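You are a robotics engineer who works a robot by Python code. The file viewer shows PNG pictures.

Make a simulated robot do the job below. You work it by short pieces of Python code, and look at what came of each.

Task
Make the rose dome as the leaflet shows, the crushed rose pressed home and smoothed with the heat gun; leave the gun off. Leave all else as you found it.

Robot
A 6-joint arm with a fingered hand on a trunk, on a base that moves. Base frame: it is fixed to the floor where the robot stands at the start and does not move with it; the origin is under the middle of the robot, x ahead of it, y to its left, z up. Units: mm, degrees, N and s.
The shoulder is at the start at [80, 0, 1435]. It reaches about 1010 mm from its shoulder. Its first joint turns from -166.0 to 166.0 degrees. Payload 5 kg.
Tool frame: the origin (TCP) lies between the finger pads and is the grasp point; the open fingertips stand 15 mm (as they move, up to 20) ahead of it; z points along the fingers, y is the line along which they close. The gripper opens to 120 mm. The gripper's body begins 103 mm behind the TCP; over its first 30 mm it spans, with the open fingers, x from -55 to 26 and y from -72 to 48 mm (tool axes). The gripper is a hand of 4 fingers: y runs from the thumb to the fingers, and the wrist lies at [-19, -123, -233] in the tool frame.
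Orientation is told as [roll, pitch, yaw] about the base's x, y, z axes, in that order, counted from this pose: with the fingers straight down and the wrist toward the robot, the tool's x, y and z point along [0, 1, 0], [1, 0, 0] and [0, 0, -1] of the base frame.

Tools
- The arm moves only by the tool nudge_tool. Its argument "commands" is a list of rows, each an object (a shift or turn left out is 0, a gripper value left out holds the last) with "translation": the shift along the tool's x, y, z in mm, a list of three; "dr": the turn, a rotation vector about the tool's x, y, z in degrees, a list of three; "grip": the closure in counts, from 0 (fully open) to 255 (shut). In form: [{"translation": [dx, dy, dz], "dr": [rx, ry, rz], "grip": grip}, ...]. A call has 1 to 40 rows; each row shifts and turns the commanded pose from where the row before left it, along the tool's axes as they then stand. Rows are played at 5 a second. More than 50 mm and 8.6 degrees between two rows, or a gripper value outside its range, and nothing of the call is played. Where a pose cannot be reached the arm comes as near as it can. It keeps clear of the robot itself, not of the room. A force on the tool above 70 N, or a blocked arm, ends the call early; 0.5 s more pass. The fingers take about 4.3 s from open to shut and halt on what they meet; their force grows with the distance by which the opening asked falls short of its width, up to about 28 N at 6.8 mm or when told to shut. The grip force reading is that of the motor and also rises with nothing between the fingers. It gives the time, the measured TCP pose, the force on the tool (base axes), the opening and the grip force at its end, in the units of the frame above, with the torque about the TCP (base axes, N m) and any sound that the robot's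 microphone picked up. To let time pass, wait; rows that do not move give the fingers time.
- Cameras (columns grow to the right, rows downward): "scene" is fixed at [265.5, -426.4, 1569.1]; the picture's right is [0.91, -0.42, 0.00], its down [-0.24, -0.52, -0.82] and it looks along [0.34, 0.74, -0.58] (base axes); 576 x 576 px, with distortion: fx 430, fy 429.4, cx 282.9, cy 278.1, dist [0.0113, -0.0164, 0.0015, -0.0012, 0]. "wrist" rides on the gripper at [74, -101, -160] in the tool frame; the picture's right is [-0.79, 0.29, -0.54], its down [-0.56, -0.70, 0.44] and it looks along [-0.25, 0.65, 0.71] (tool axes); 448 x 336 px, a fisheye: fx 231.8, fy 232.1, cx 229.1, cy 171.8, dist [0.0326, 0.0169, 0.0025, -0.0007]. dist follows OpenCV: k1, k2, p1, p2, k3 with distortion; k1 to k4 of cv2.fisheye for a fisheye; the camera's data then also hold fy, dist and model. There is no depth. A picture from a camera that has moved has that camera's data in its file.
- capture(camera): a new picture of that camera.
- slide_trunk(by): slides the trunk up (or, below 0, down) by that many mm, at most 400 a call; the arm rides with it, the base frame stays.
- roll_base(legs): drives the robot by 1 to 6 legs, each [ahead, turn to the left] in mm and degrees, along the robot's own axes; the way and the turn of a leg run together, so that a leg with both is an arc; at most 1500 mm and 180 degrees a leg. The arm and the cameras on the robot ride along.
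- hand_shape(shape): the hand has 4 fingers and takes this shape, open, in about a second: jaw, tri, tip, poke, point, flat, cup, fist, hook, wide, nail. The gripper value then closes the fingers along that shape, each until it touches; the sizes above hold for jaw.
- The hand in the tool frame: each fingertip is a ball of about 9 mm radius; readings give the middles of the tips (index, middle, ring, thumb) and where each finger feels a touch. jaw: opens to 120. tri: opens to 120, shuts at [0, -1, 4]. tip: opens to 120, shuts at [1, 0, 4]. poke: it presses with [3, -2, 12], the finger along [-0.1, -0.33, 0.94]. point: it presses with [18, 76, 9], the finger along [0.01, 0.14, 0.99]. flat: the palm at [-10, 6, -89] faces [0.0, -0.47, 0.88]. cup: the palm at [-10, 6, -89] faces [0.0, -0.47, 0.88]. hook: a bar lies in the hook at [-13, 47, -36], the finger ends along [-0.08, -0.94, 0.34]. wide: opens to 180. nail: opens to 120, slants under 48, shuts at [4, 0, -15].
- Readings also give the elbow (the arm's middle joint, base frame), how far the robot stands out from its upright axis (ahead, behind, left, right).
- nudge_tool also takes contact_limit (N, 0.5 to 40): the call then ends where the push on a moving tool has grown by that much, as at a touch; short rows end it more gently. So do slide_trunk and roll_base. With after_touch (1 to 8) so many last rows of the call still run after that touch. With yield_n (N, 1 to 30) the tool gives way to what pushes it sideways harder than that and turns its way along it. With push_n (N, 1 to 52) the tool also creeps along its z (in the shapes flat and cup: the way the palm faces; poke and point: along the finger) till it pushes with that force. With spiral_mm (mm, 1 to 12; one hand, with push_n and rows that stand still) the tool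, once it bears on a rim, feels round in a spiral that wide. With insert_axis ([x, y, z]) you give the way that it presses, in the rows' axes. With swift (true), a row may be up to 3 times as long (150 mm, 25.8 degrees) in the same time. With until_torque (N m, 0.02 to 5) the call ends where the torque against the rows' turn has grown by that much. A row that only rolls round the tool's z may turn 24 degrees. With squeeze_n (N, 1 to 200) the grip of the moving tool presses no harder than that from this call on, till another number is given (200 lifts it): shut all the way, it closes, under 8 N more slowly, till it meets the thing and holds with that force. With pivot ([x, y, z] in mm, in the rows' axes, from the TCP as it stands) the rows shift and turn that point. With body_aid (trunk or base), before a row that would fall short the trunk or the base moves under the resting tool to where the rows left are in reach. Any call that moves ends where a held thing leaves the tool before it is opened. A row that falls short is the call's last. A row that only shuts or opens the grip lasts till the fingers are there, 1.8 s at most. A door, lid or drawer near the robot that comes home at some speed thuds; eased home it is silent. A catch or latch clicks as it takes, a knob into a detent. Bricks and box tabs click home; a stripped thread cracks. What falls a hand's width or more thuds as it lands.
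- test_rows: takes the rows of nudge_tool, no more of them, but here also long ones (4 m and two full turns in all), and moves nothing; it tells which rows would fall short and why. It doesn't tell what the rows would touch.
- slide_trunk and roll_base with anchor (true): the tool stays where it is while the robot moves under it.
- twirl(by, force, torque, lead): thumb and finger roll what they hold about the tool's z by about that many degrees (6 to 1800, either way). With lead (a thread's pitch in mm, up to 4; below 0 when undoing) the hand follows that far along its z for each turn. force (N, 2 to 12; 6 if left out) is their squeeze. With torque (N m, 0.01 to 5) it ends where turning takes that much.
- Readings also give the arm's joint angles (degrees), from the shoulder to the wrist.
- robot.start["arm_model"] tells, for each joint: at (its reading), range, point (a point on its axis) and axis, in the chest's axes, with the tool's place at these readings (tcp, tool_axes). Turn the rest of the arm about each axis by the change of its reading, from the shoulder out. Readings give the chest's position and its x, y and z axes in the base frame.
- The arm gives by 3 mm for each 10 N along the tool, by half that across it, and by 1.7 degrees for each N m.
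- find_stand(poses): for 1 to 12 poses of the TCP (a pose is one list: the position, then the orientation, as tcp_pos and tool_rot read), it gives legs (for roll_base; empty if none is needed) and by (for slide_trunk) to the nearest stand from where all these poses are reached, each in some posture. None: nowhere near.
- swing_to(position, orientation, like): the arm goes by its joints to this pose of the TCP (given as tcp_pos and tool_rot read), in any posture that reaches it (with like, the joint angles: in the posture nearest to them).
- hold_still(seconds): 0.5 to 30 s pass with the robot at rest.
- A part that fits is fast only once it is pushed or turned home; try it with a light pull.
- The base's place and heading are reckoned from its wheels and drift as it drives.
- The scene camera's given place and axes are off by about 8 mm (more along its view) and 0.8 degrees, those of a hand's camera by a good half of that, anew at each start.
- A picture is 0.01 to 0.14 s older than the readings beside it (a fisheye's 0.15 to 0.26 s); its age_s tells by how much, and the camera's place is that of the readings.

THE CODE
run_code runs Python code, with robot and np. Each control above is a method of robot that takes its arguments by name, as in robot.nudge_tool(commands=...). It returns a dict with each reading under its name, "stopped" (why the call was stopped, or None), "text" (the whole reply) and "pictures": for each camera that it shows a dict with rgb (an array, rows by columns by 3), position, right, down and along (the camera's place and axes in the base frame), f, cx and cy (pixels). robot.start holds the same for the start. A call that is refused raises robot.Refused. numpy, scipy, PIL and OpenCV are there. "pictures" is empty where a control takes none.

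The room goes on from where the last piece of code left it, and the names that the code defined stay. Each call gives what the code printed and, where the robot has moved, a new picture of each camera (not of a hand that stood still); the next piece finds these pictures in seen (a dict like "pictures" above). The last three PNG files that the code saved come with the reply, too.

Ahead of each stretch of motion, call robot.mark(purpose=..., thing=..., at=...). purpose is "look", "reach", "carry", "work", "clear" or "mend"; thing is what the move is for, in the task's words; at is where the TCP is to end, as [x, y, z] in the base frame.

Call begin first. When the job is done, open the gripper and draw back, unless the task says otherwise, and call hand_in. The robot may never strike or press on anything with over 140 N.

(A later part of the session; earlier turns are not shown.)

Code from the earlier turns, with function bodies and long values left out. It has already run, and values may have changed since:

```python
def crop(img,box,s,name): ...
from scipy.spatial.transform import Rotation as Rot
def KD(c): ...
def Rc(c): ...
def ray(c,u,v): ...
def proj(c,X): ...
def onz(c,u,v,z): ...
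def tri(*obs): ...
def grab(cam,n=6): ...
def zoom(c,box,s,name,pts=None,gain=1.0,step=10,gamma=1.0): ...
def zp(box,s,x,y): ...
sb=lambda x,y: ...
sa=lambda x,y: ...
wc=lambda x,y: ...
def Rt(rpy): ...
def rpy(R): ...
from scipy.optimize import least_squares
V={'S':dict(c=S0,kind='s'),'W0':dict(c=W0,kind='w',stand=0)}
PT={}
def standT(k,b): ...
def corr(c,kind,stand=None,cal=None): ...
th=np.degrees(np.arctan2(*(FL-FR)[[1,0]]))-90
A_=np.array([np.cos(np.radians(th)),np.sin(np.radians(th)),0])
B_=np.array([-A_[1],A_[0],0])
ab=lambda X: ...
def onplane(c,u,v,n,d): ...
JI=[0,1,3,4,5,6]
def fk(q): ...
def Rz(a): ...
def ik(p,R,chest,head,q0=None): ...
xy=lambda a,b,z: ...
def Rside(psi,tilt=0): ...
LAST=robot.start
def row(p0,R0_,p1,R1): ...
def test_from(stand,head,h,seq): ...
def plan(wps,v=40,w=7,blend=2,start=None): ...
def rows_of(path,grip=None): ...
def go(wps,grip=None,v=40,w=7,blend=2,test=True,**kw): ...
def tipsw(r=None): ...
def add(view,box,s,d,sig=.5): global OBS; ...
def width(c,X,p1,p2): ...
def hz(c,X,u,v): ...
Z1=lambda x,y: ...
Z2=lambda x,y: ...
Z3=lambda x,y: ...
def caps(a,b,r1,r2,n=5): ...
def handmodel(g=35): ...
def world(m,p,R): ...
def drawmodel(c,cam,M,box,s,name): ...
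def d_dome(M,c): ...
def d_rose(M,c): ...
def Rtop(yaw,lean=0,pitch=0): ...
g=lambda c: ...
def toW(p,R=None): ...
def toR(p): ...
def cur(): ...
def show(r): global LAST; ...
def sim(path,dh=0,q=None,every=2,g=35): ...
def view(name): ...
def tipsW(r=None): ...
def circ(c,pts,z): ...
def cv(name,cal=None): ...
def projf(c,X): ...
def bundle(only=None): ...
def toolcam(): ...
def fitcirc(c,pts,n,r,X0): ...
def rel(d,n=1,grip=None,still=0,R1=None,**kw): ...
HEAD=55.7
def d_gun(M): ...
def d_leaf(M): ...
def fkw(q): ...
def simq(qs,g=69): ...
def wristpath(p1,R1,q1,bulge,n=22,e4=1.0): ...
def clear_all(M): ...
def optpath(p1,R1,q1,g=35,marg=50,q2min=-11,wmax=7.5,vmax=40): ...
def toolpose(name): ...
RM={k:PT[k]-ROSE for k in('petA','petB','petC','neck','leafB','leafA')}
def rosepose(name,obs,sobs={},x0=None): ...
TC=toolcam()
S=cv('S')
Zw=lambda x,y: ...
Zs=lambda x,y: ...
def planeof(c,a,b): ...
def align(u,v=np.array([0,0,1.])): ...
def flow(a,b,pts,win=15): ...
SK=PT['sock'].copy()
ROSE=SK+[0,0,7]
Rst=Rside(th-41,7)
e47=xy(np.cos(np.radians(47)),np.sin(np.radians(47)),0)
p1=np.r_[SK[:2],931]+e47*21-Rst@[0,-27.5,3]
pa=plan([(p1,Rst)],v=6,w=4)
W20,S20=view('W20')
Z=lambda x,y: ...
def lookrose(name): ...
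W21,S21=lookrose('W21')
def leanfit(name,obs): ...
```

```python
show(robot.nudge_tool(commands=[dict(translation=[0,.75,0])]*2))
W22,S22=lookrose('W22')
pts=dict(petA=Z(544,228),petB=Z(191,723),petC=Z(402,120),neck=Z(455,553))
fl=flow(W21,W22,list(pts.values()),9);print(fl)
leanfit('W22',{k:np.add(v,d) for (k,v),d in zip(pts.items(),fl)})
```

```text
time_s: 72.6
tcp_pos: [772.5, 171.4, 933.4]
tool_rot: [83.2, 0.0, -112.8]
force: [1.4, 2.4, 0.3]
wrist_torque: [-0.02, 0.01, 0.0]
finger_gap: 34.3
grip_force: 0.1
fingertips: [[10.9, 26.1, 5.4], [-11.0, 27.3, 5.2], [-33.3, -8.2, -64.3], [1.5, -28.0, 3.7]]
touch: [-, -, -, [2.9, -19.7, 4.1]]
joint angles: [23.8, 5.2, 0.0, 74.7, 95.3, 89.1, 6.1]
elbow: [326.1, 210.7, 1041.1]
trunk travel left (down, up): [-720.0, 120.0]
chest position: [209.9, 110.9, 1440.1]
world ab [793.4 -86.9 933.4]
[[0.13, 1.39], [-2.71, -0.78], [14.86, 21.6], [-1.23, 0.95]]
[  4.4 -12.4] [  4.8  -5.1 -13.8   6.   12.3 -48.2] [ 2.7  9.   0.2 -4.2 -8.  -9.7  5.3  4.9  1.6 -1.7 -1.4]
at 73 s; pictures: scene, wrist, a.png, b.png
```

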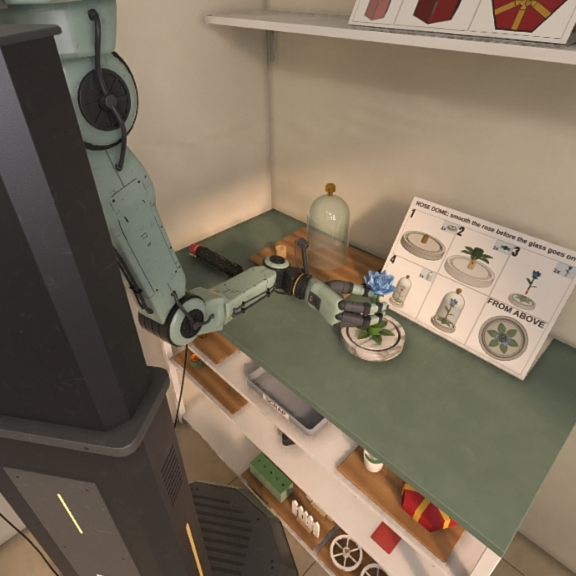

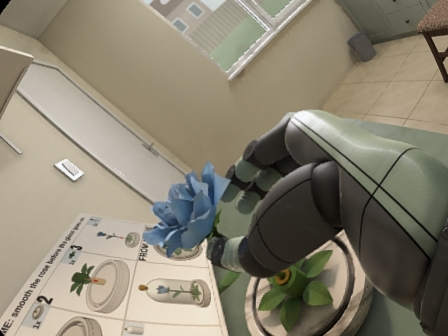

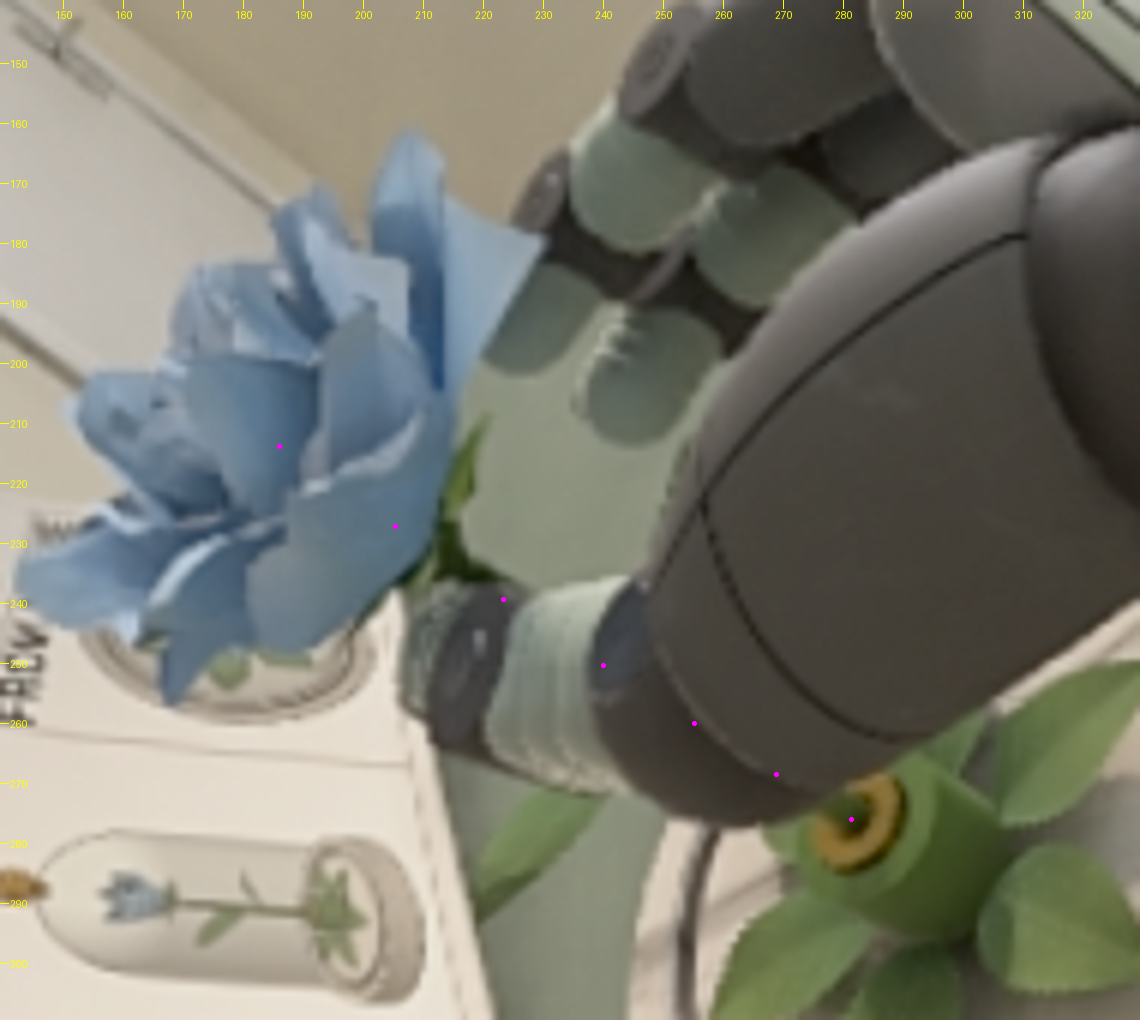

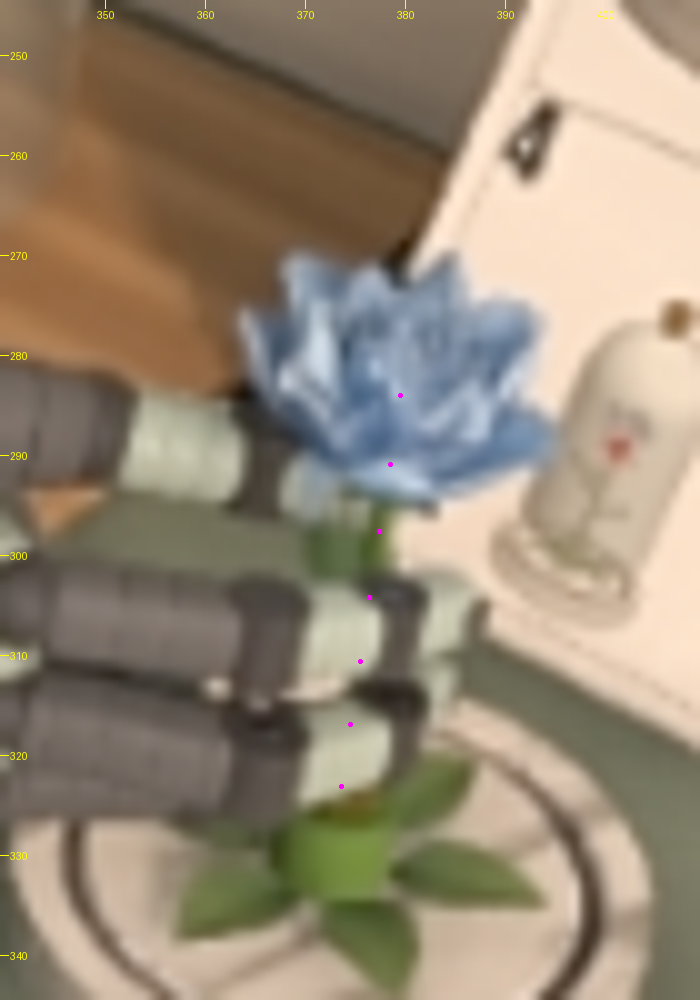

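```python
leanfit('W22',dict(petA=Z(548,236),petB=Z(172,708),petC=Z(412,127),neck=Z(448,556)))
p,R=cur()
pa=[(p+R@d,R) for d in np.array([(0,0,0),(-2,-4,0),(-3,-11,-2),(-3,-14,-14),(-3,-14,-35),(-3,-14,-60),(-2,-14,-82),(0,-14,-92)],float)]
robot.mark(purpose='clear',thing='rose',at=toR(pa[-1][0]))
show(robot.nudge_tool(commands=rows_of(pa)))
W23,S23=view('W23')
zoom(W23,(110,170,300,336),6,'a.png',proj(cv('W23'),[SK+[0,0,z] for z in range(0,160,20)]),gamma=.7)
zoom(S23,(340,245,410,345),10,'b.png',proj(S,[SK+[0,0,z] for z in range(0,160,20)]),gamma=.8)
```

```text
[ 0.9 -0.3] [ -0.3  -1.1  -1.2  -0.4   0.8 -43.8] [ 0.2  0.2 -0.  -0.1 -0.2 -0.3  0.   0.3 -0.1 -0.4 -0.1]
time_s: 74.4
tcp_pos: [693.7, 220.9, 943.3]
tool_rot: [83.1, 0.0, -112.8]
force: [0.0, 0.0, 0.4]
wrist_torque: [0.03, -0.03, 0.0]
finger_gap: 33.1
grip_force: 0.0
fingertips: [[10.9, 26.1, 5.4], [-11.0, 27.3, 5.2], [-33.3, -8.2, -64.3], [-0.6, -26.8, 4.9]]
joint angles: [10.8, -0.5, 0.0, 83.2, 97.2, 102.1, 4.5]
elbow: [284.6, 199.5, 1034.5]
trunk travel left (down, up): [-720.0, 120.0]
chest position: [210.3, 111.1, 1440.0]
world ab [734.  -15.2 943.3]
at 74 s; pictures: scene, wrist, a.png, b.png
```

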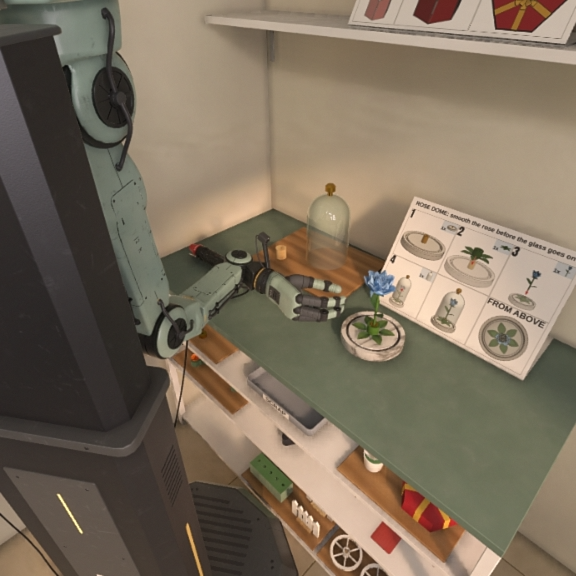

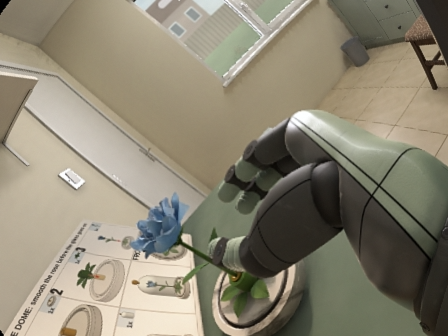

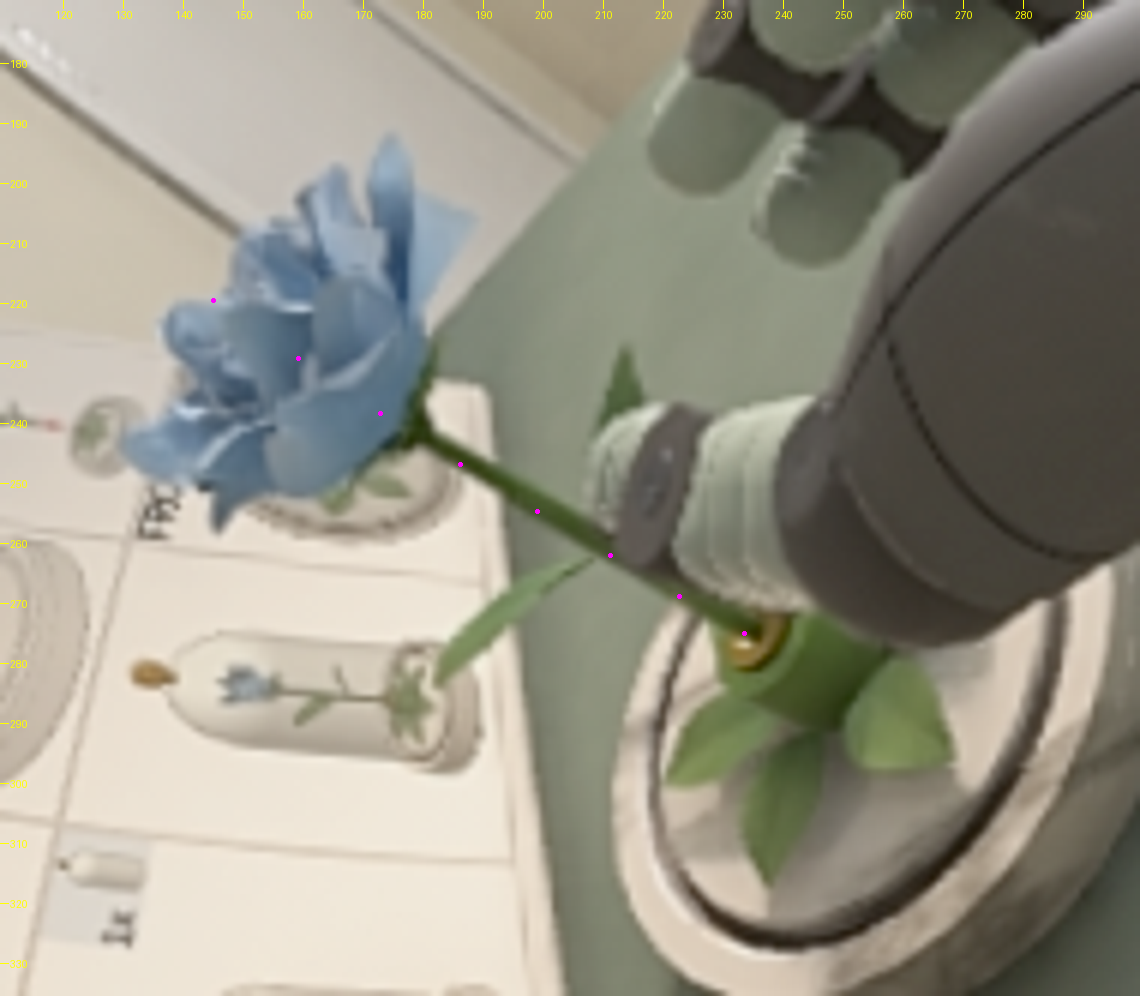

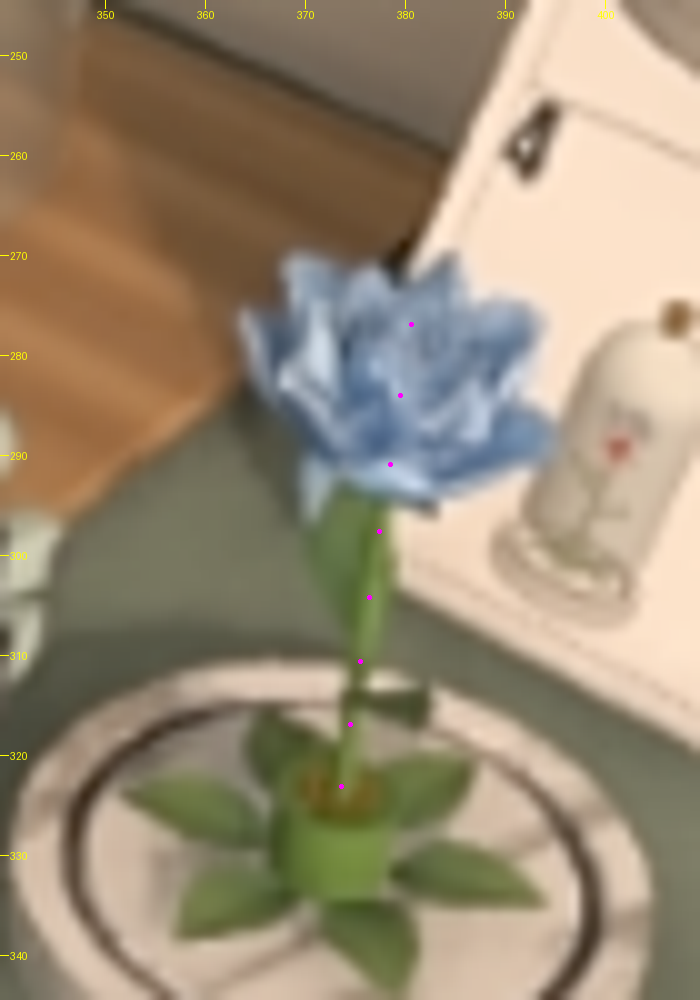

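```python
ROSE=SK+[0,0,7];S=cv('S');W1c=cv('W1');W0c=cv('W0')
Za=lambda x,y:zp((40,160),7,x,y);Zb=lambda x,y:zp((155,40),11,x,y);Zc=lambda x,y:zp((180,230),13,x,y)
noz,e=tri((W1c,*Za(78,113)),(W0c,*Zb(108,143)),(S,*Zc(148,213)));print('nozzle',ab(noz),e)
# barrel silhouette fit
sil=[(W1c,Za(330,194)),(W1c,Za(520,330)),(W1c,Za(720,467)),(W1c,Za(330,444)),(W1c,Za(500,558)),(W1c,Za(700,688)),(W0c,Zb(400,170)),(W0c,Zb(830,340)),(W0c,Zb(470,405)),(W0c,Zb(770,533)),(S,Zc(450,290)),(S,Zc(600,368)),(S,Zc(400,455)),(S,Zc(560,540))]
def f2(x):
    a=xy(x[0],380,x[1]);b=xy(x[2],580,x[3]);u=(b-a)/np.linalg.norm(b-a);r=[]
    for c,p_ in sil:
        o,d=ray(c,*p_);n=np.cross(d,u);r.append(abs((a-o)@n)/np.linalg.norm(n)-x[4])
    return r
s=least_squares(f2,[731,826,715,826,22]);print(s.x,s.fun)
GA=xy(s.x[0],380,s.x[1]);GU=xy(s.x[2],580,s.x[3])-GA;GU/=np.linalg.norm(GU);gyaw=np.degrees(np.arctan2(-GU@A_,GU@B_));print('yaw',gyaw)
BLOOM=SK+[0,0,122];chest=toW(LAST['chest position'])
for dh in (0,100):
 for yaw in (20,0,-20,-40,-60):
  out=[]
  for lean in (0,20,40,60,80):
    R=Rtop(yaw,lean);p=BLOOM-R[:,0]*245;q,e,el,wr=ik(p,R,chest+[0,0,dh],HEAD,[60,10,0,110,-20,-80,0]);out.append('%s e%.0f'%(q[JI].round().astype(int),e))
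  print(dh,yaw,*out)
```

```text
nozzle [720.4 580.4 825.2] [0.8, 0.9, 0.8]
[730.3 828.6 722.4 817.6  21.4] [-0.1  0.1 -0.4  0.3 -0.4  0.1 -0.   1.9  0.4  2.5 -0.4 -1.  -1.5 -1.5]
yaw 2.266468387087075
0 20 [ 78  44  57  33 -84 -61] e0 [ 74  35  88  22 -87 -59] e0 [ 67  27 111   9 -86 -62] e0 [ 55  17 127  -8 -79 -66] e0 [ 40   5 135 -32 -63 -64] e0
0 0 [ 83  30  83  27 -87 -43] e0 [ 76  26 104  11 -90 -43] e0 [ 64  23 119  -9 -90 -47] e0 [ 48  18 127 -33 -84 -51] e0 [ 31  12 125 -59 -75 -48] e0
0 -20 [ 86  17 104  18 -88 -26] e0 [ 75  18 118  -3 -95 -28] e0 [ 59  19 125 -28 -97 -34] e0 [ 42  20 122 -54 -93 -38] e0 [ 28  20 112 -77 -88 -37] e0
0 -40 [ 85   4 122   6 -89  -8] e0 [  70   11  129  -20 -102  -12] e0 [  53   18  126  -48 -107  -22] e0 [  38   24  115  -71 -105  -29] e0 [  28   29   97  -89 -102  -29] e0
0 -60 [ 76  -8 135 -12 -92  16] e0 [  60    6  135  -38 -113    5] e0 [  45   17  126  -66 -115  -10] e17 [  36   28  107  -85 -115  -20] e14 [  31   37   82  -96 -115  -22] e9
100 20 [ 78  46  37  35 -68 -72] e0 [ 74  30  80  23 -74 -65] e0 [ 67  19 104   9 -72 -64] e0 [ 55   8 120  -9 -62 -63] e0 [ 40  -3 124 -40 -48 -51] e0
100 0 [ 83  28  70  28 -73 -50] e0 [ 76  20  96  11 -76 -46] e0 [ 64  14 112 -10 -74 -44] e0 [ 48   8 119 -35 -70 -41] e0 [ 31   4 116 -65 -67 -32] e0
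100 -20 [ 86  13  92  19 -73 -31] e0 [ 75  11 109  -3 -79 -27] e0 [ 59  10 117 -29 -82 -26] e0 [ 42  11 115 -55 -84 -25] e0 [ 28  14 103 -78 -85 -22] e0
100 -40 [ 85  -1 110   6 -72  -9] e0 [ 70   2 120 -19 -85  -6] e0 [ 53   9 119 -45 -95  -9] e0 [  38   16  108  -68 -100  -14] e0 [  28   24   88  -86 -102  -15] e0
100 -60 [ 76 -13 122 -12 -73  19] e0 [ 60  -3 126 -35 -97  16] e0 [  46   10  117  -58 -112    4] e0 [  37   22   99  -77 -115   -5] e5 [  31   33   73  -89 -115   -7] e12
at 74 s; pictures: none, as the robot has not moved
```

```python
Rpk=Rtop(3,0,-12);PK=np.array([3,-2,12.])
pI=PT['swI']+xy(-.2,2.5,0)
pre=pI+[0,0,40]-Rpk@PK
q1,e,el,wr=ik(pre,Rpk,chest,HEAD,[-10,10,0,90,-20,-70,20]);print(q1,e)
pa,qs=optpath(pre,Rpk,q1,g=20,marg=38)
simq(qs[::2],20);rs=rows_of(pa);t=robot.test_rows(commands=rs)['text'];print(len(rs),t)
```

```text
[-10.9   0.1   0.  108.9 -33.  -72.2  43. ] 0.0
[ 11.  -0.  83.  97. 102.   4.] [735. -15. 943.] rose 48 dome 239 gun 132 leaflet 219 lowest 896
[ 9. -3. 84. 93. 94.  6.] [753.   6. 945.] rose 42 dome 245 gun 139 leaflet 206 lowest 895
[ 8. -7. 85. 87. 82.  8.] [774.  42. 947.] rose 55 dome 206 gun 154 leaflet 187 lowest 881
[ 8. -9. 86. 80. 68. 10.] [794.  82. 949.] rose 74 dome 169 gun 170 leaflet 169 lowest 870
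[ 12. -11.  86.  69.  53.  13.] [814. 123. 949.] rose 93 dome 135 gun 178 leaflet 161 lowest 862
[ 16. -11.  86.  57.  37.  16.] [831. 163. 945.] rose 116 dome 107 gun 178 leaflet 165 lowest 864
[ 20. -11.  89.  43.  22.  20.] [840. 201. 939.] rose 132 dome 79 gun 164 leaflet 170 lowest 879
[ 22. -11.  94.  29.   6.  23.] [838. 236. 934.] rose 155 dome 70 gun 140 leaflet 188 lowest 904
[ 21. -11. 100.  15.  -9.  26.] [826. 267. 930.] rose 188 dome 76 gun 112 leaflet 218 lowest 904
[ 16. -10. 107.   1. -25.  30.] [806. 297. 927.] rose 227 dome 88 gun 86 leaflet 256 lowest 905
[  7.  -8. 112. -13. -43.  35.] [780. 327. 920.] rose 275 dome 110 gun 58 leaflet 300 lowest 900
[ -5.  -3. 111. -27. -63.  40.] [748. 362. 907.] rose 333 dome 149 gun 36 leaflet 348 lowest 889
[-11.   0. 109. -33. -72.  43.] [731. 377. 905.] rose 359 dome 172 gun 37 leaflet 370 lowest 888
24 every row is in reach
fingertips at the last pose, as now bent (base frame): [[590.0, 611.0, 905.0], [599.0, 591.0, 905.0], [561.0, 553.0, 966.0], [546.0, 581.0, 895.0]]
at 74 s; pictures: scene, wrist
```

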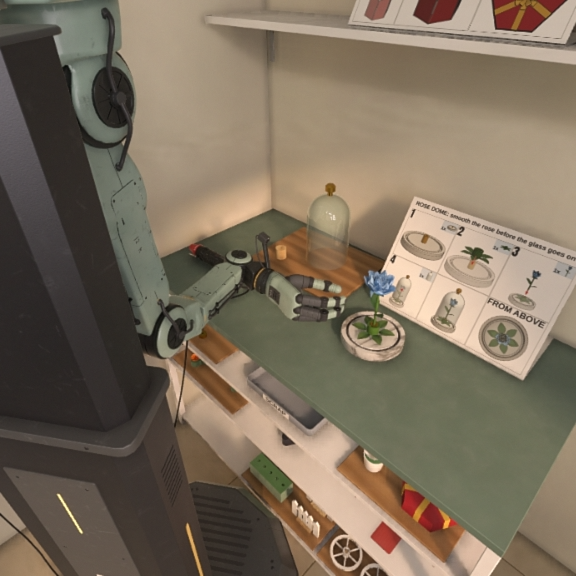

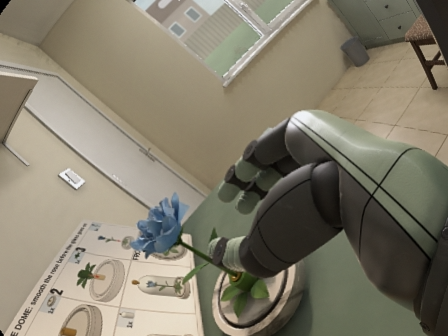

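```python
robot.mark(purpose='reach',thing='heat gun switch',at=toR(pI-Rpk@PK))
show(robot.hand_shape(shape='poke'))
show(robot.nudge_tool(commands=rows_of(pa)))
W24,S24=view('W24')
zoom(W24,(130,160,300,336),6,'a.png',proj(cv('W24'),[PT['swI'],PT['swO'],tipsW()[0],cur()[0]+cur()[1]@PK]),gamma=.6)
zoom(S24,(180,210,270,300),10,'b.png',proj(S,[PT['swI'],PT['swO'],tipsW()[0]]),gamma=.6)
```

```text
time_s: 76.0
tcp_pos: [694.1, 221.0, 943.2]
tool_rot: [83.1, 0.0, -112.8]
force: [0.3, 1.5, 0.5]
wrist_torque: [-0.02, 0.03, 0.0]
finger_gap: 0.1
grip_force: 0.0
fingertips: [[2.8, 7.0, 5.0], [-11.8, -5.0, -49.5], [-32.9, -7.9, -62.5], [16.2, -0.5, -42.5]]
joint angles: [10.9, -0.4, 0.0, 83.1, 97.2, 102.1, 4.6]
elbow: [281.1, 200.2, 1033.4]
trunk travel left (down, up): [-720.0, 120.0]
chest position: [210.4, 111.3, 1440.0]
world ab [734.4 -15.2 943.2]
time_s: 81.3
tcp_pos: [568.7, 593.3, 904.4]
tool_rot: [-0.1, -12.1, 20.9]
force: [-0.1, -0.1, 0.0]
wrist_torque: [0.05, 0.0, -0.01]
finger_gap: 0.1
grip_force: 0.1
fingertips: [[3.9, 0.6, 4.4], [-11.5, -5.2, -56.5], [-33.0, -8.1, -64.8], [8.7, -5.1, -48.4]]
joint angles: [-11.0, 0.2, 0.0, 108.6, -33.5, -72.3, 43.5]
elbow: [278.3, 211.5, 1035.5]
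trunk travel left (down, up): [-720.0, 120.0]
chest position: [210.3, 111.3, 1440.0]
world ab [732.  377.6 904.4]
at 81 s; pictures: scene, wrist, a.png, b.png
```

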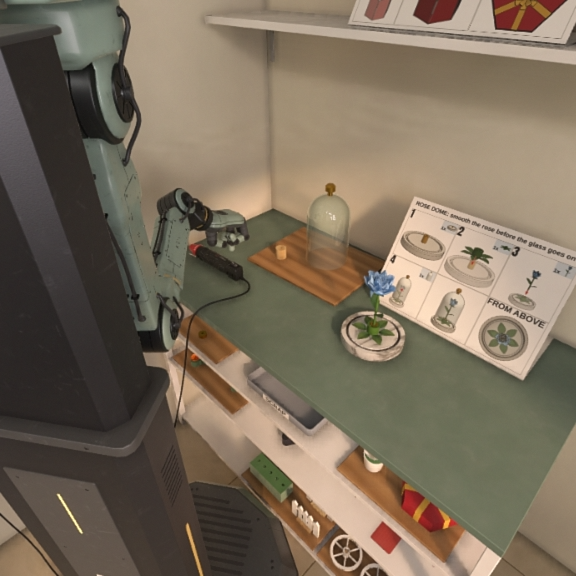

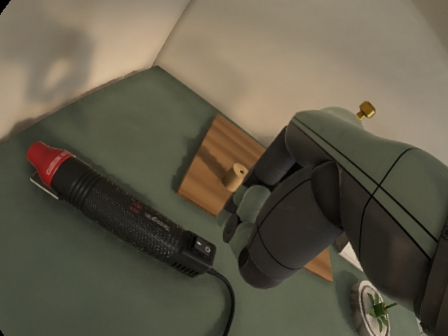

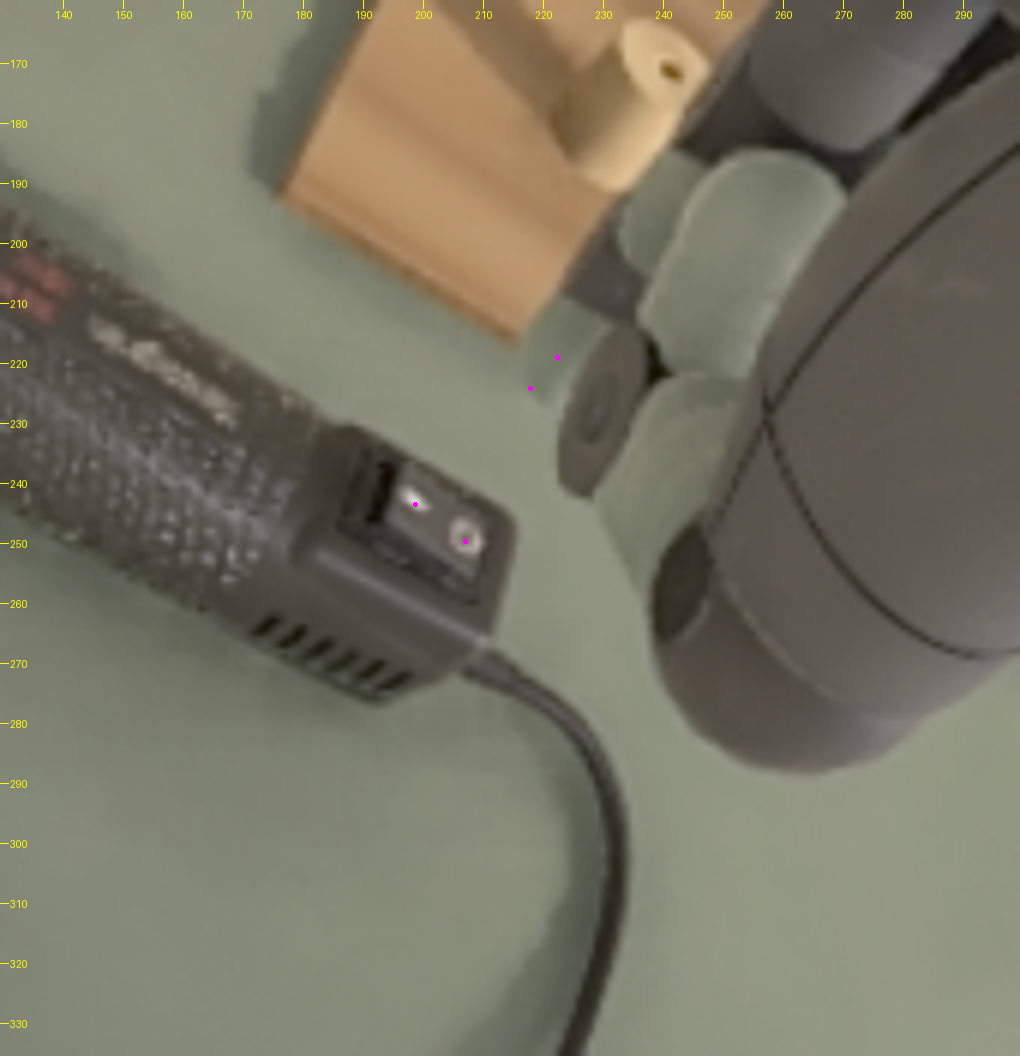

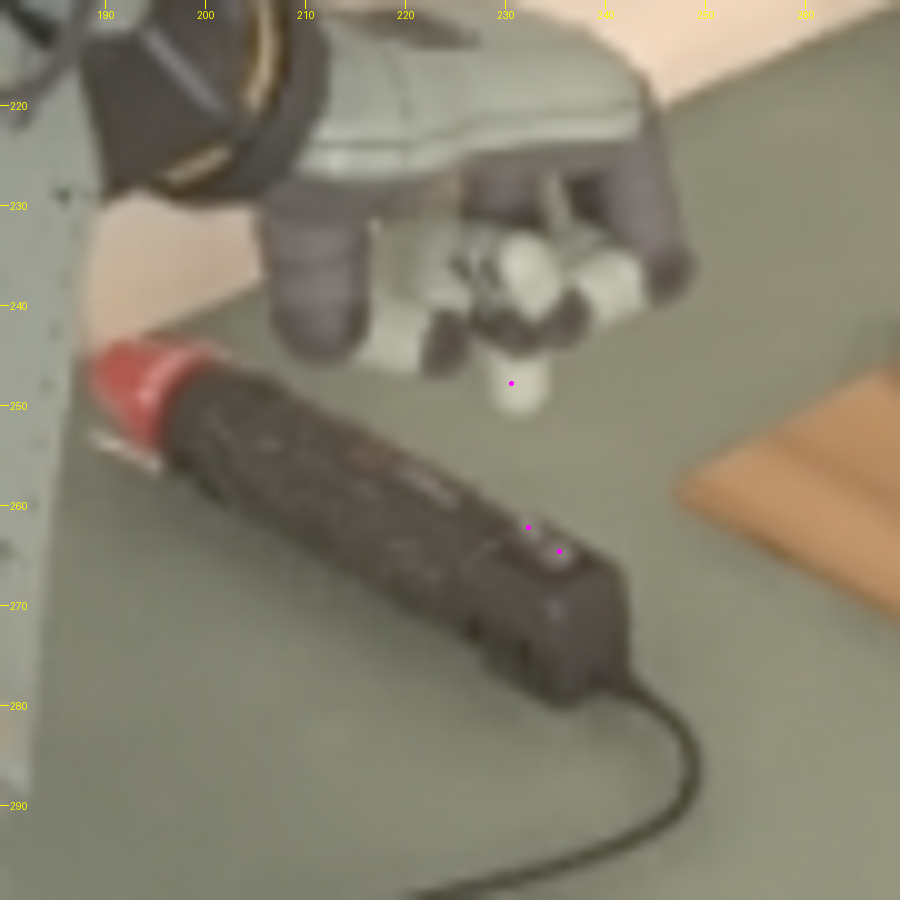

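```python
zoom(W24,(15,130,225,290),5.5,'a.png',proj(cv('W24'),[noz,GA]),gamma=.6)
print(ab(tipsW()[0]))
```

```text
[733.4 381.6 900.2]
at 81 s; pictures: a.png
```

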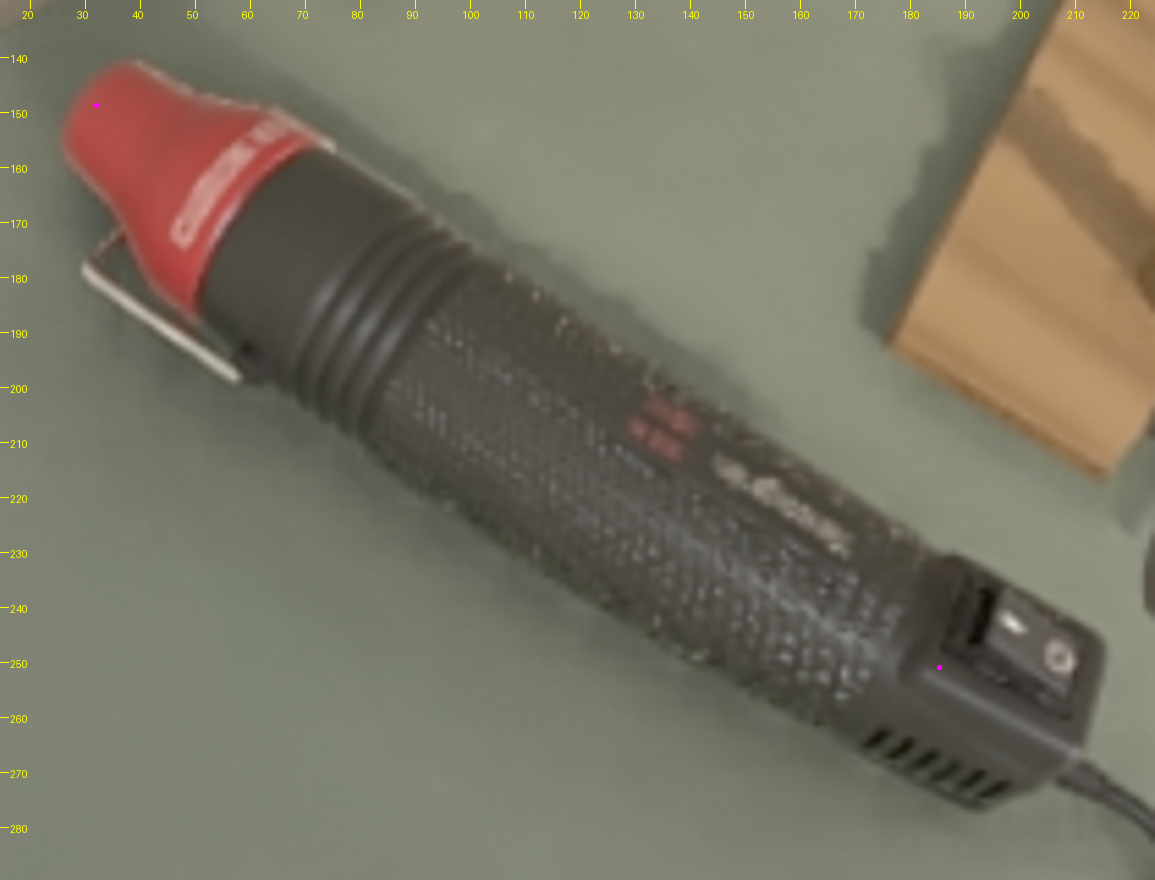

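```python
p,R=cur()
robot.mark(purpose='work',thing='heat gun switch',at=toR(p+xy(-1.5,-3,-43)))
rs=rows_of([(p+xy(*d),R) for d in [(0,0,0),(-.7,-1.5,-17),(-1.5,-3,-34)]+[(-1.5,-3,-34-2*i) for i in range(1,9)]])
up=(R.T@[0,0,1.])
rs+=[dict(translation=(up*k).tolist()) for k in (10,16,8)]
show(robot.nudge_tool(commands=rs,contact_limit=9,after_touch=3))
W25=robot.capture(camera='wrist')['pictures']['wrist']
zoom(W25,(15,110,260,290),4.5,'a.png',gamma=.6)
```

```text
time_s: 85.7
tcp_pos: [569.2, 587.2, 896.7]
tool_rot: [-0.3, -12.2, 21.1]
force: [0.4, -0.2, 0.1]
wrist_torque: [0.0, 0.04, 0.0]
finger_gap: 0.1
grip_force: 0.1
fingertips: [[3.9, 0.6, 4.4], [-11.5, -5.2, -56.5], [-33.0, -8.1, -64.8], [8.7, -5.1, -48.4]]
joint angles: [-10.7, -0.6, 0.0, 108.1, -33.5, -71.0, 43.7]
elbow: [271.4, 204.5, 1031.5]
a touch in row 10; it went on from row 11
trunk travel left (down, up): [-720.0, 120.0]
chest position: [210.4, 111.2, 1440.0]
heard: click
world ab [730.6 371.7 896.7]
at 86 s; pictures: scene, wrist, a.png
```

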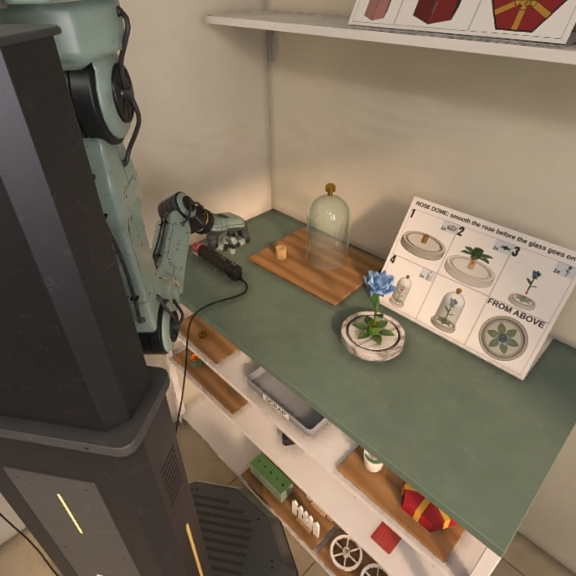

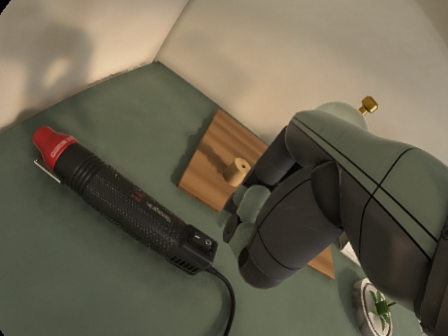

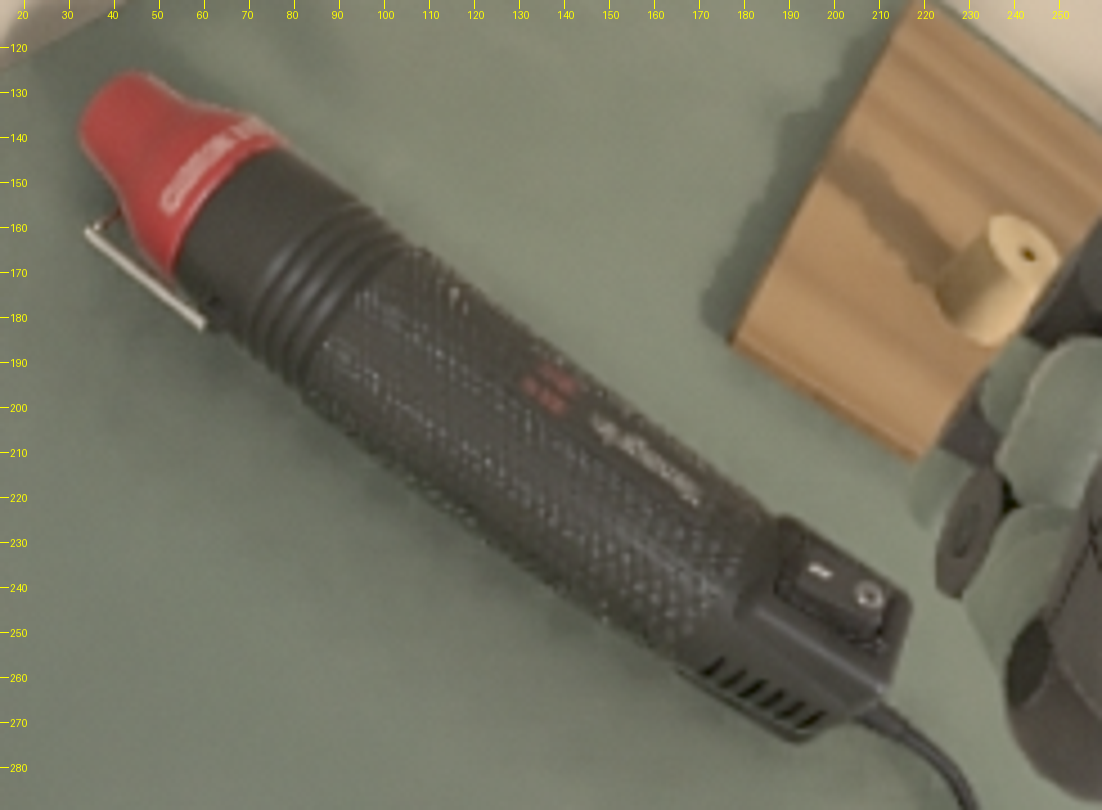

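```python
V['W25']=dict(c=W25,kind='w',stand=1,r=LAST);W=cv('W25');Z=lambda x,y:zp((15,110),4.5,x,y)
noz2=onz(W,*Z(112,107),825.3);lg=onz(W,*Z(550,387),848);sO=onz(W,*Z(869,595),852.5);sI=onz(W,*Z(820,571),849.1)
print(ab(noz2),ab(lg),ab(sI),ab(sO),'tray',ab(onz(W,*Z(729,340),805.7)),ab(PT['trayFL']))
print(robot.capture(camera='scene')['text'])
robot.mark(purpose='reach',thing='heat gun',at=toR(lg-[0,0,25]))
show(robot.hand_shape(shape='jaw'))
```

```text
[733.7 581.3 825.3] [733.  450.7 848. ] [732.5 378.8 849.1] [731.7 367.2 852.5] tray [818.4 419.1 805.7] [818.  418.  806.1]
taken
time_s: 86.6
tcp_pos: [569.2, 587.3, 896.5]
tool_rot: [-0.3, -12.2, 21.1]
force: [0.4, -0.4, 0.3]
wrist_torque: [0.0, -0.01, -0.01]
finger_gap: 111.4
grip_force: 0.1
fingertips: [[7.7, 64.4, 5.4], [-14.7, 65.0, 5.8], [-35.4, 64.7, 0.3], [0.3, -67.2, 3.3]]
joint angles: [-10.7, -0.5, 0.0, 108.1, -33.5, -71.0, 43.7]
elbow: [271.4, 204.5, 1031.5]
trunk travel left (down, up): [-720.0, 120.0]
chest position: [210.3, 111.3, 1440.0]
world ab [730.6 371.8 896.5]
at 87 s; pictures: scene, wrist
```

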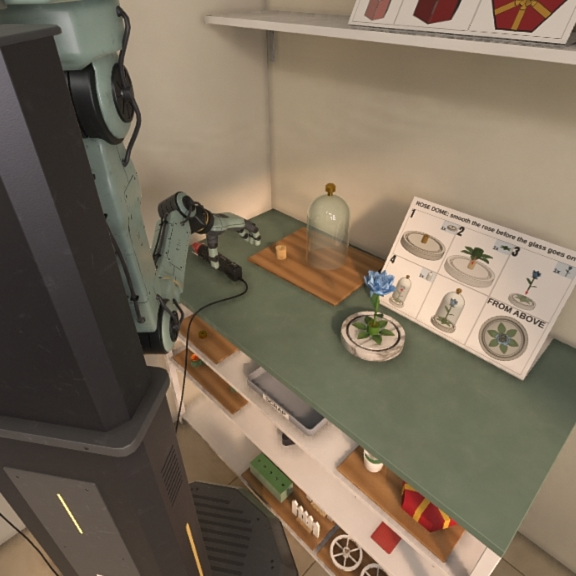

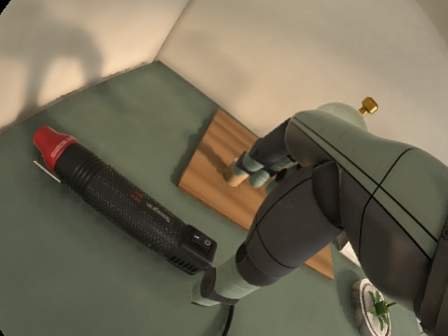

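```python
Rg=Rtop(-.4,0,0);pgun=xy(732.7,464,823.5)
go([(xy(732.7,450,878),Rtop(0,0,-2)),(pgun,Rg)],grip=105,v=22,blend=1,squeeze_n=200)
show(robot.nudge_tool(commands=[dict(grip=255),dict(translation=[0,0,0])]))
PG_act=cur()
W26=robot.capture(camera='wrist')['pictures']['wrist']
zoom(W26,(70,110,330,330),4,'a.png',gamma=.6)
```

```text
time_s: 91.0
tcp_pos: [542.6, 676.3, 823.9]
tool_rot: [0.1, 0.0, 18.2]
force: [0.1, -0.2, -0.1]
wrist_torque: [-0.02, 0.02, -0.05]
finger_gap: 69.8
grip_force: 0.0
fingertips: [[7.9, 46.0, 4.4], [-13.2, 43.8, 5.0], [-35.6, 45.3, 0.7], [-0.1, -44.9, 4.0]]
joint angles: [-14.9, 13.9, 0.0, 82.8, -28.9, -73.2, 53.1]
elbow: [307.0, 301.5, 1053.4]
trunk travel left (down, up): [-720.0, 120.0]
chest position: [210.2, 111.3, 1440.0]
world ab [733.3 464.6 823.9]
time_s: 93.6
tcp_pos: [542.2, 676.4, 822.8]
tool_rot: [0.1, 0.0, 18.1]
force: [-0.4, -0.3, 0.9]
mean force: [-0.09, -0.04, 0.07]
wrist_torque: [0.0, 0.0, 0.0]
finger_gap: 36.6
grip_force: 28.5
fingertips: [[7.7, 28.2, 5.5], [-13.9, 26.3, 4.1], [-35.3, 26.3, -0.5], [1.8, -30.9, 4.1]]
touch: [[8.4, 22.1, 3.4], [-13.7, 21.7, 2.9], [-34.2, 19.3, -0.8], [1.2, -24.2, 1.7]]
joint angles: [-14.9, 13.8, 0.0, 82.8, -28.9, -73.1, 53.2]
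elbow: [308.9, 299.0, 1054.4]
trunk travel left (down, up): [-720.0, 120.0]
chest position: [210.4, 111.5, 1440.0]
world ab [732.9 464.9 822.8]
at 94 s; pictures: scene, wrist, a.png
```

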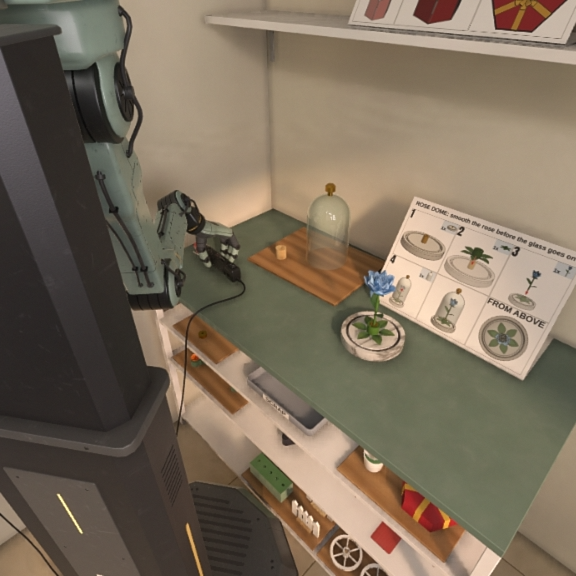

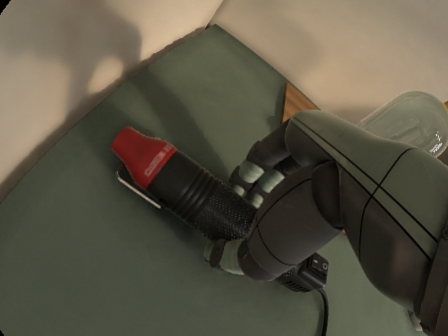

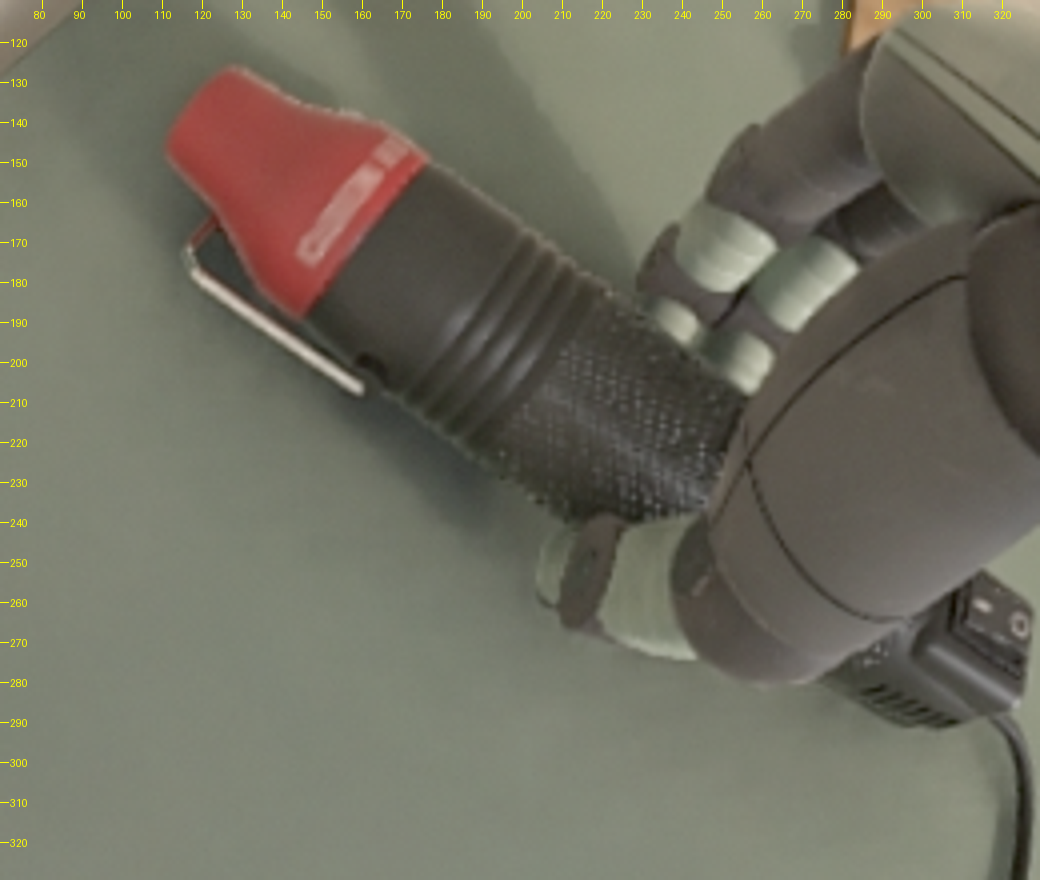

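```python
Z=lambda x,y:zp((70,110),4,x,y);ez=np.array([0,0,1.])
NT=onplane(TC,*Z(197,107),ez,-2);OT=onplane(TC,*Z(1021,625),ez,-29);print(NT,OT)
p,R=cur()
Raim=Rtop(-28,35);paim=BLOOM-Raim[:,0]*260
robot.mark(purpose='carry',thing='heat gun',at=toR(paim))
wp=[(p+[0,0,70],R),(xy(705,380,970),Rtop(-3,3,-5)),(xy(685,130,1050),Rtop(-12,15,-8))]
go(wp,v=32)
W27=robot.capture(camera='wrist')['pictures']['wrist']
zoom(W27,(70,110,330,330),4,'a.png',gamma=.6)
```

```text
[117.7   6.4  -2. ] [-96.2  -7.3 -29. ]
time_s: 98.1
tcp_pos: [601.2, 342.3, 1051.9]
tool_rot: [-15.0, -7.9, 6.3]
force: [-0.7, 0.5, -3.2]
wrist_torque: [0.14, -0.03, -0.05]
finger_gap: 35.5
grip_force: 28.3
fingertips: [[7.7, 27.3, 5.4], [-14.3, 27.0, 5.3], [-36.2, 27.1, -0.6], [0.1, -31.1, 4.4]]
touch: [[7.9, 22.2, 2.5], [-14.0, 21.4, 3.2], [-36.1, 19.6, 0.0], [0.4, -25.4, 1.9]]
joint angles: [7.7, -3.4, 0.0, 142.3, -38.9, -104.1, 13.7]
elbow: [267.3, 185.8, 1035.5]
trunk travel left (down, up): [-720.0, 120.0]
chest position: [210.6, 111.3, 1440.0]
world ab [ 684.2  129.1 1051.9]
at 98 s; pictures: scene, wrist, a.png
```

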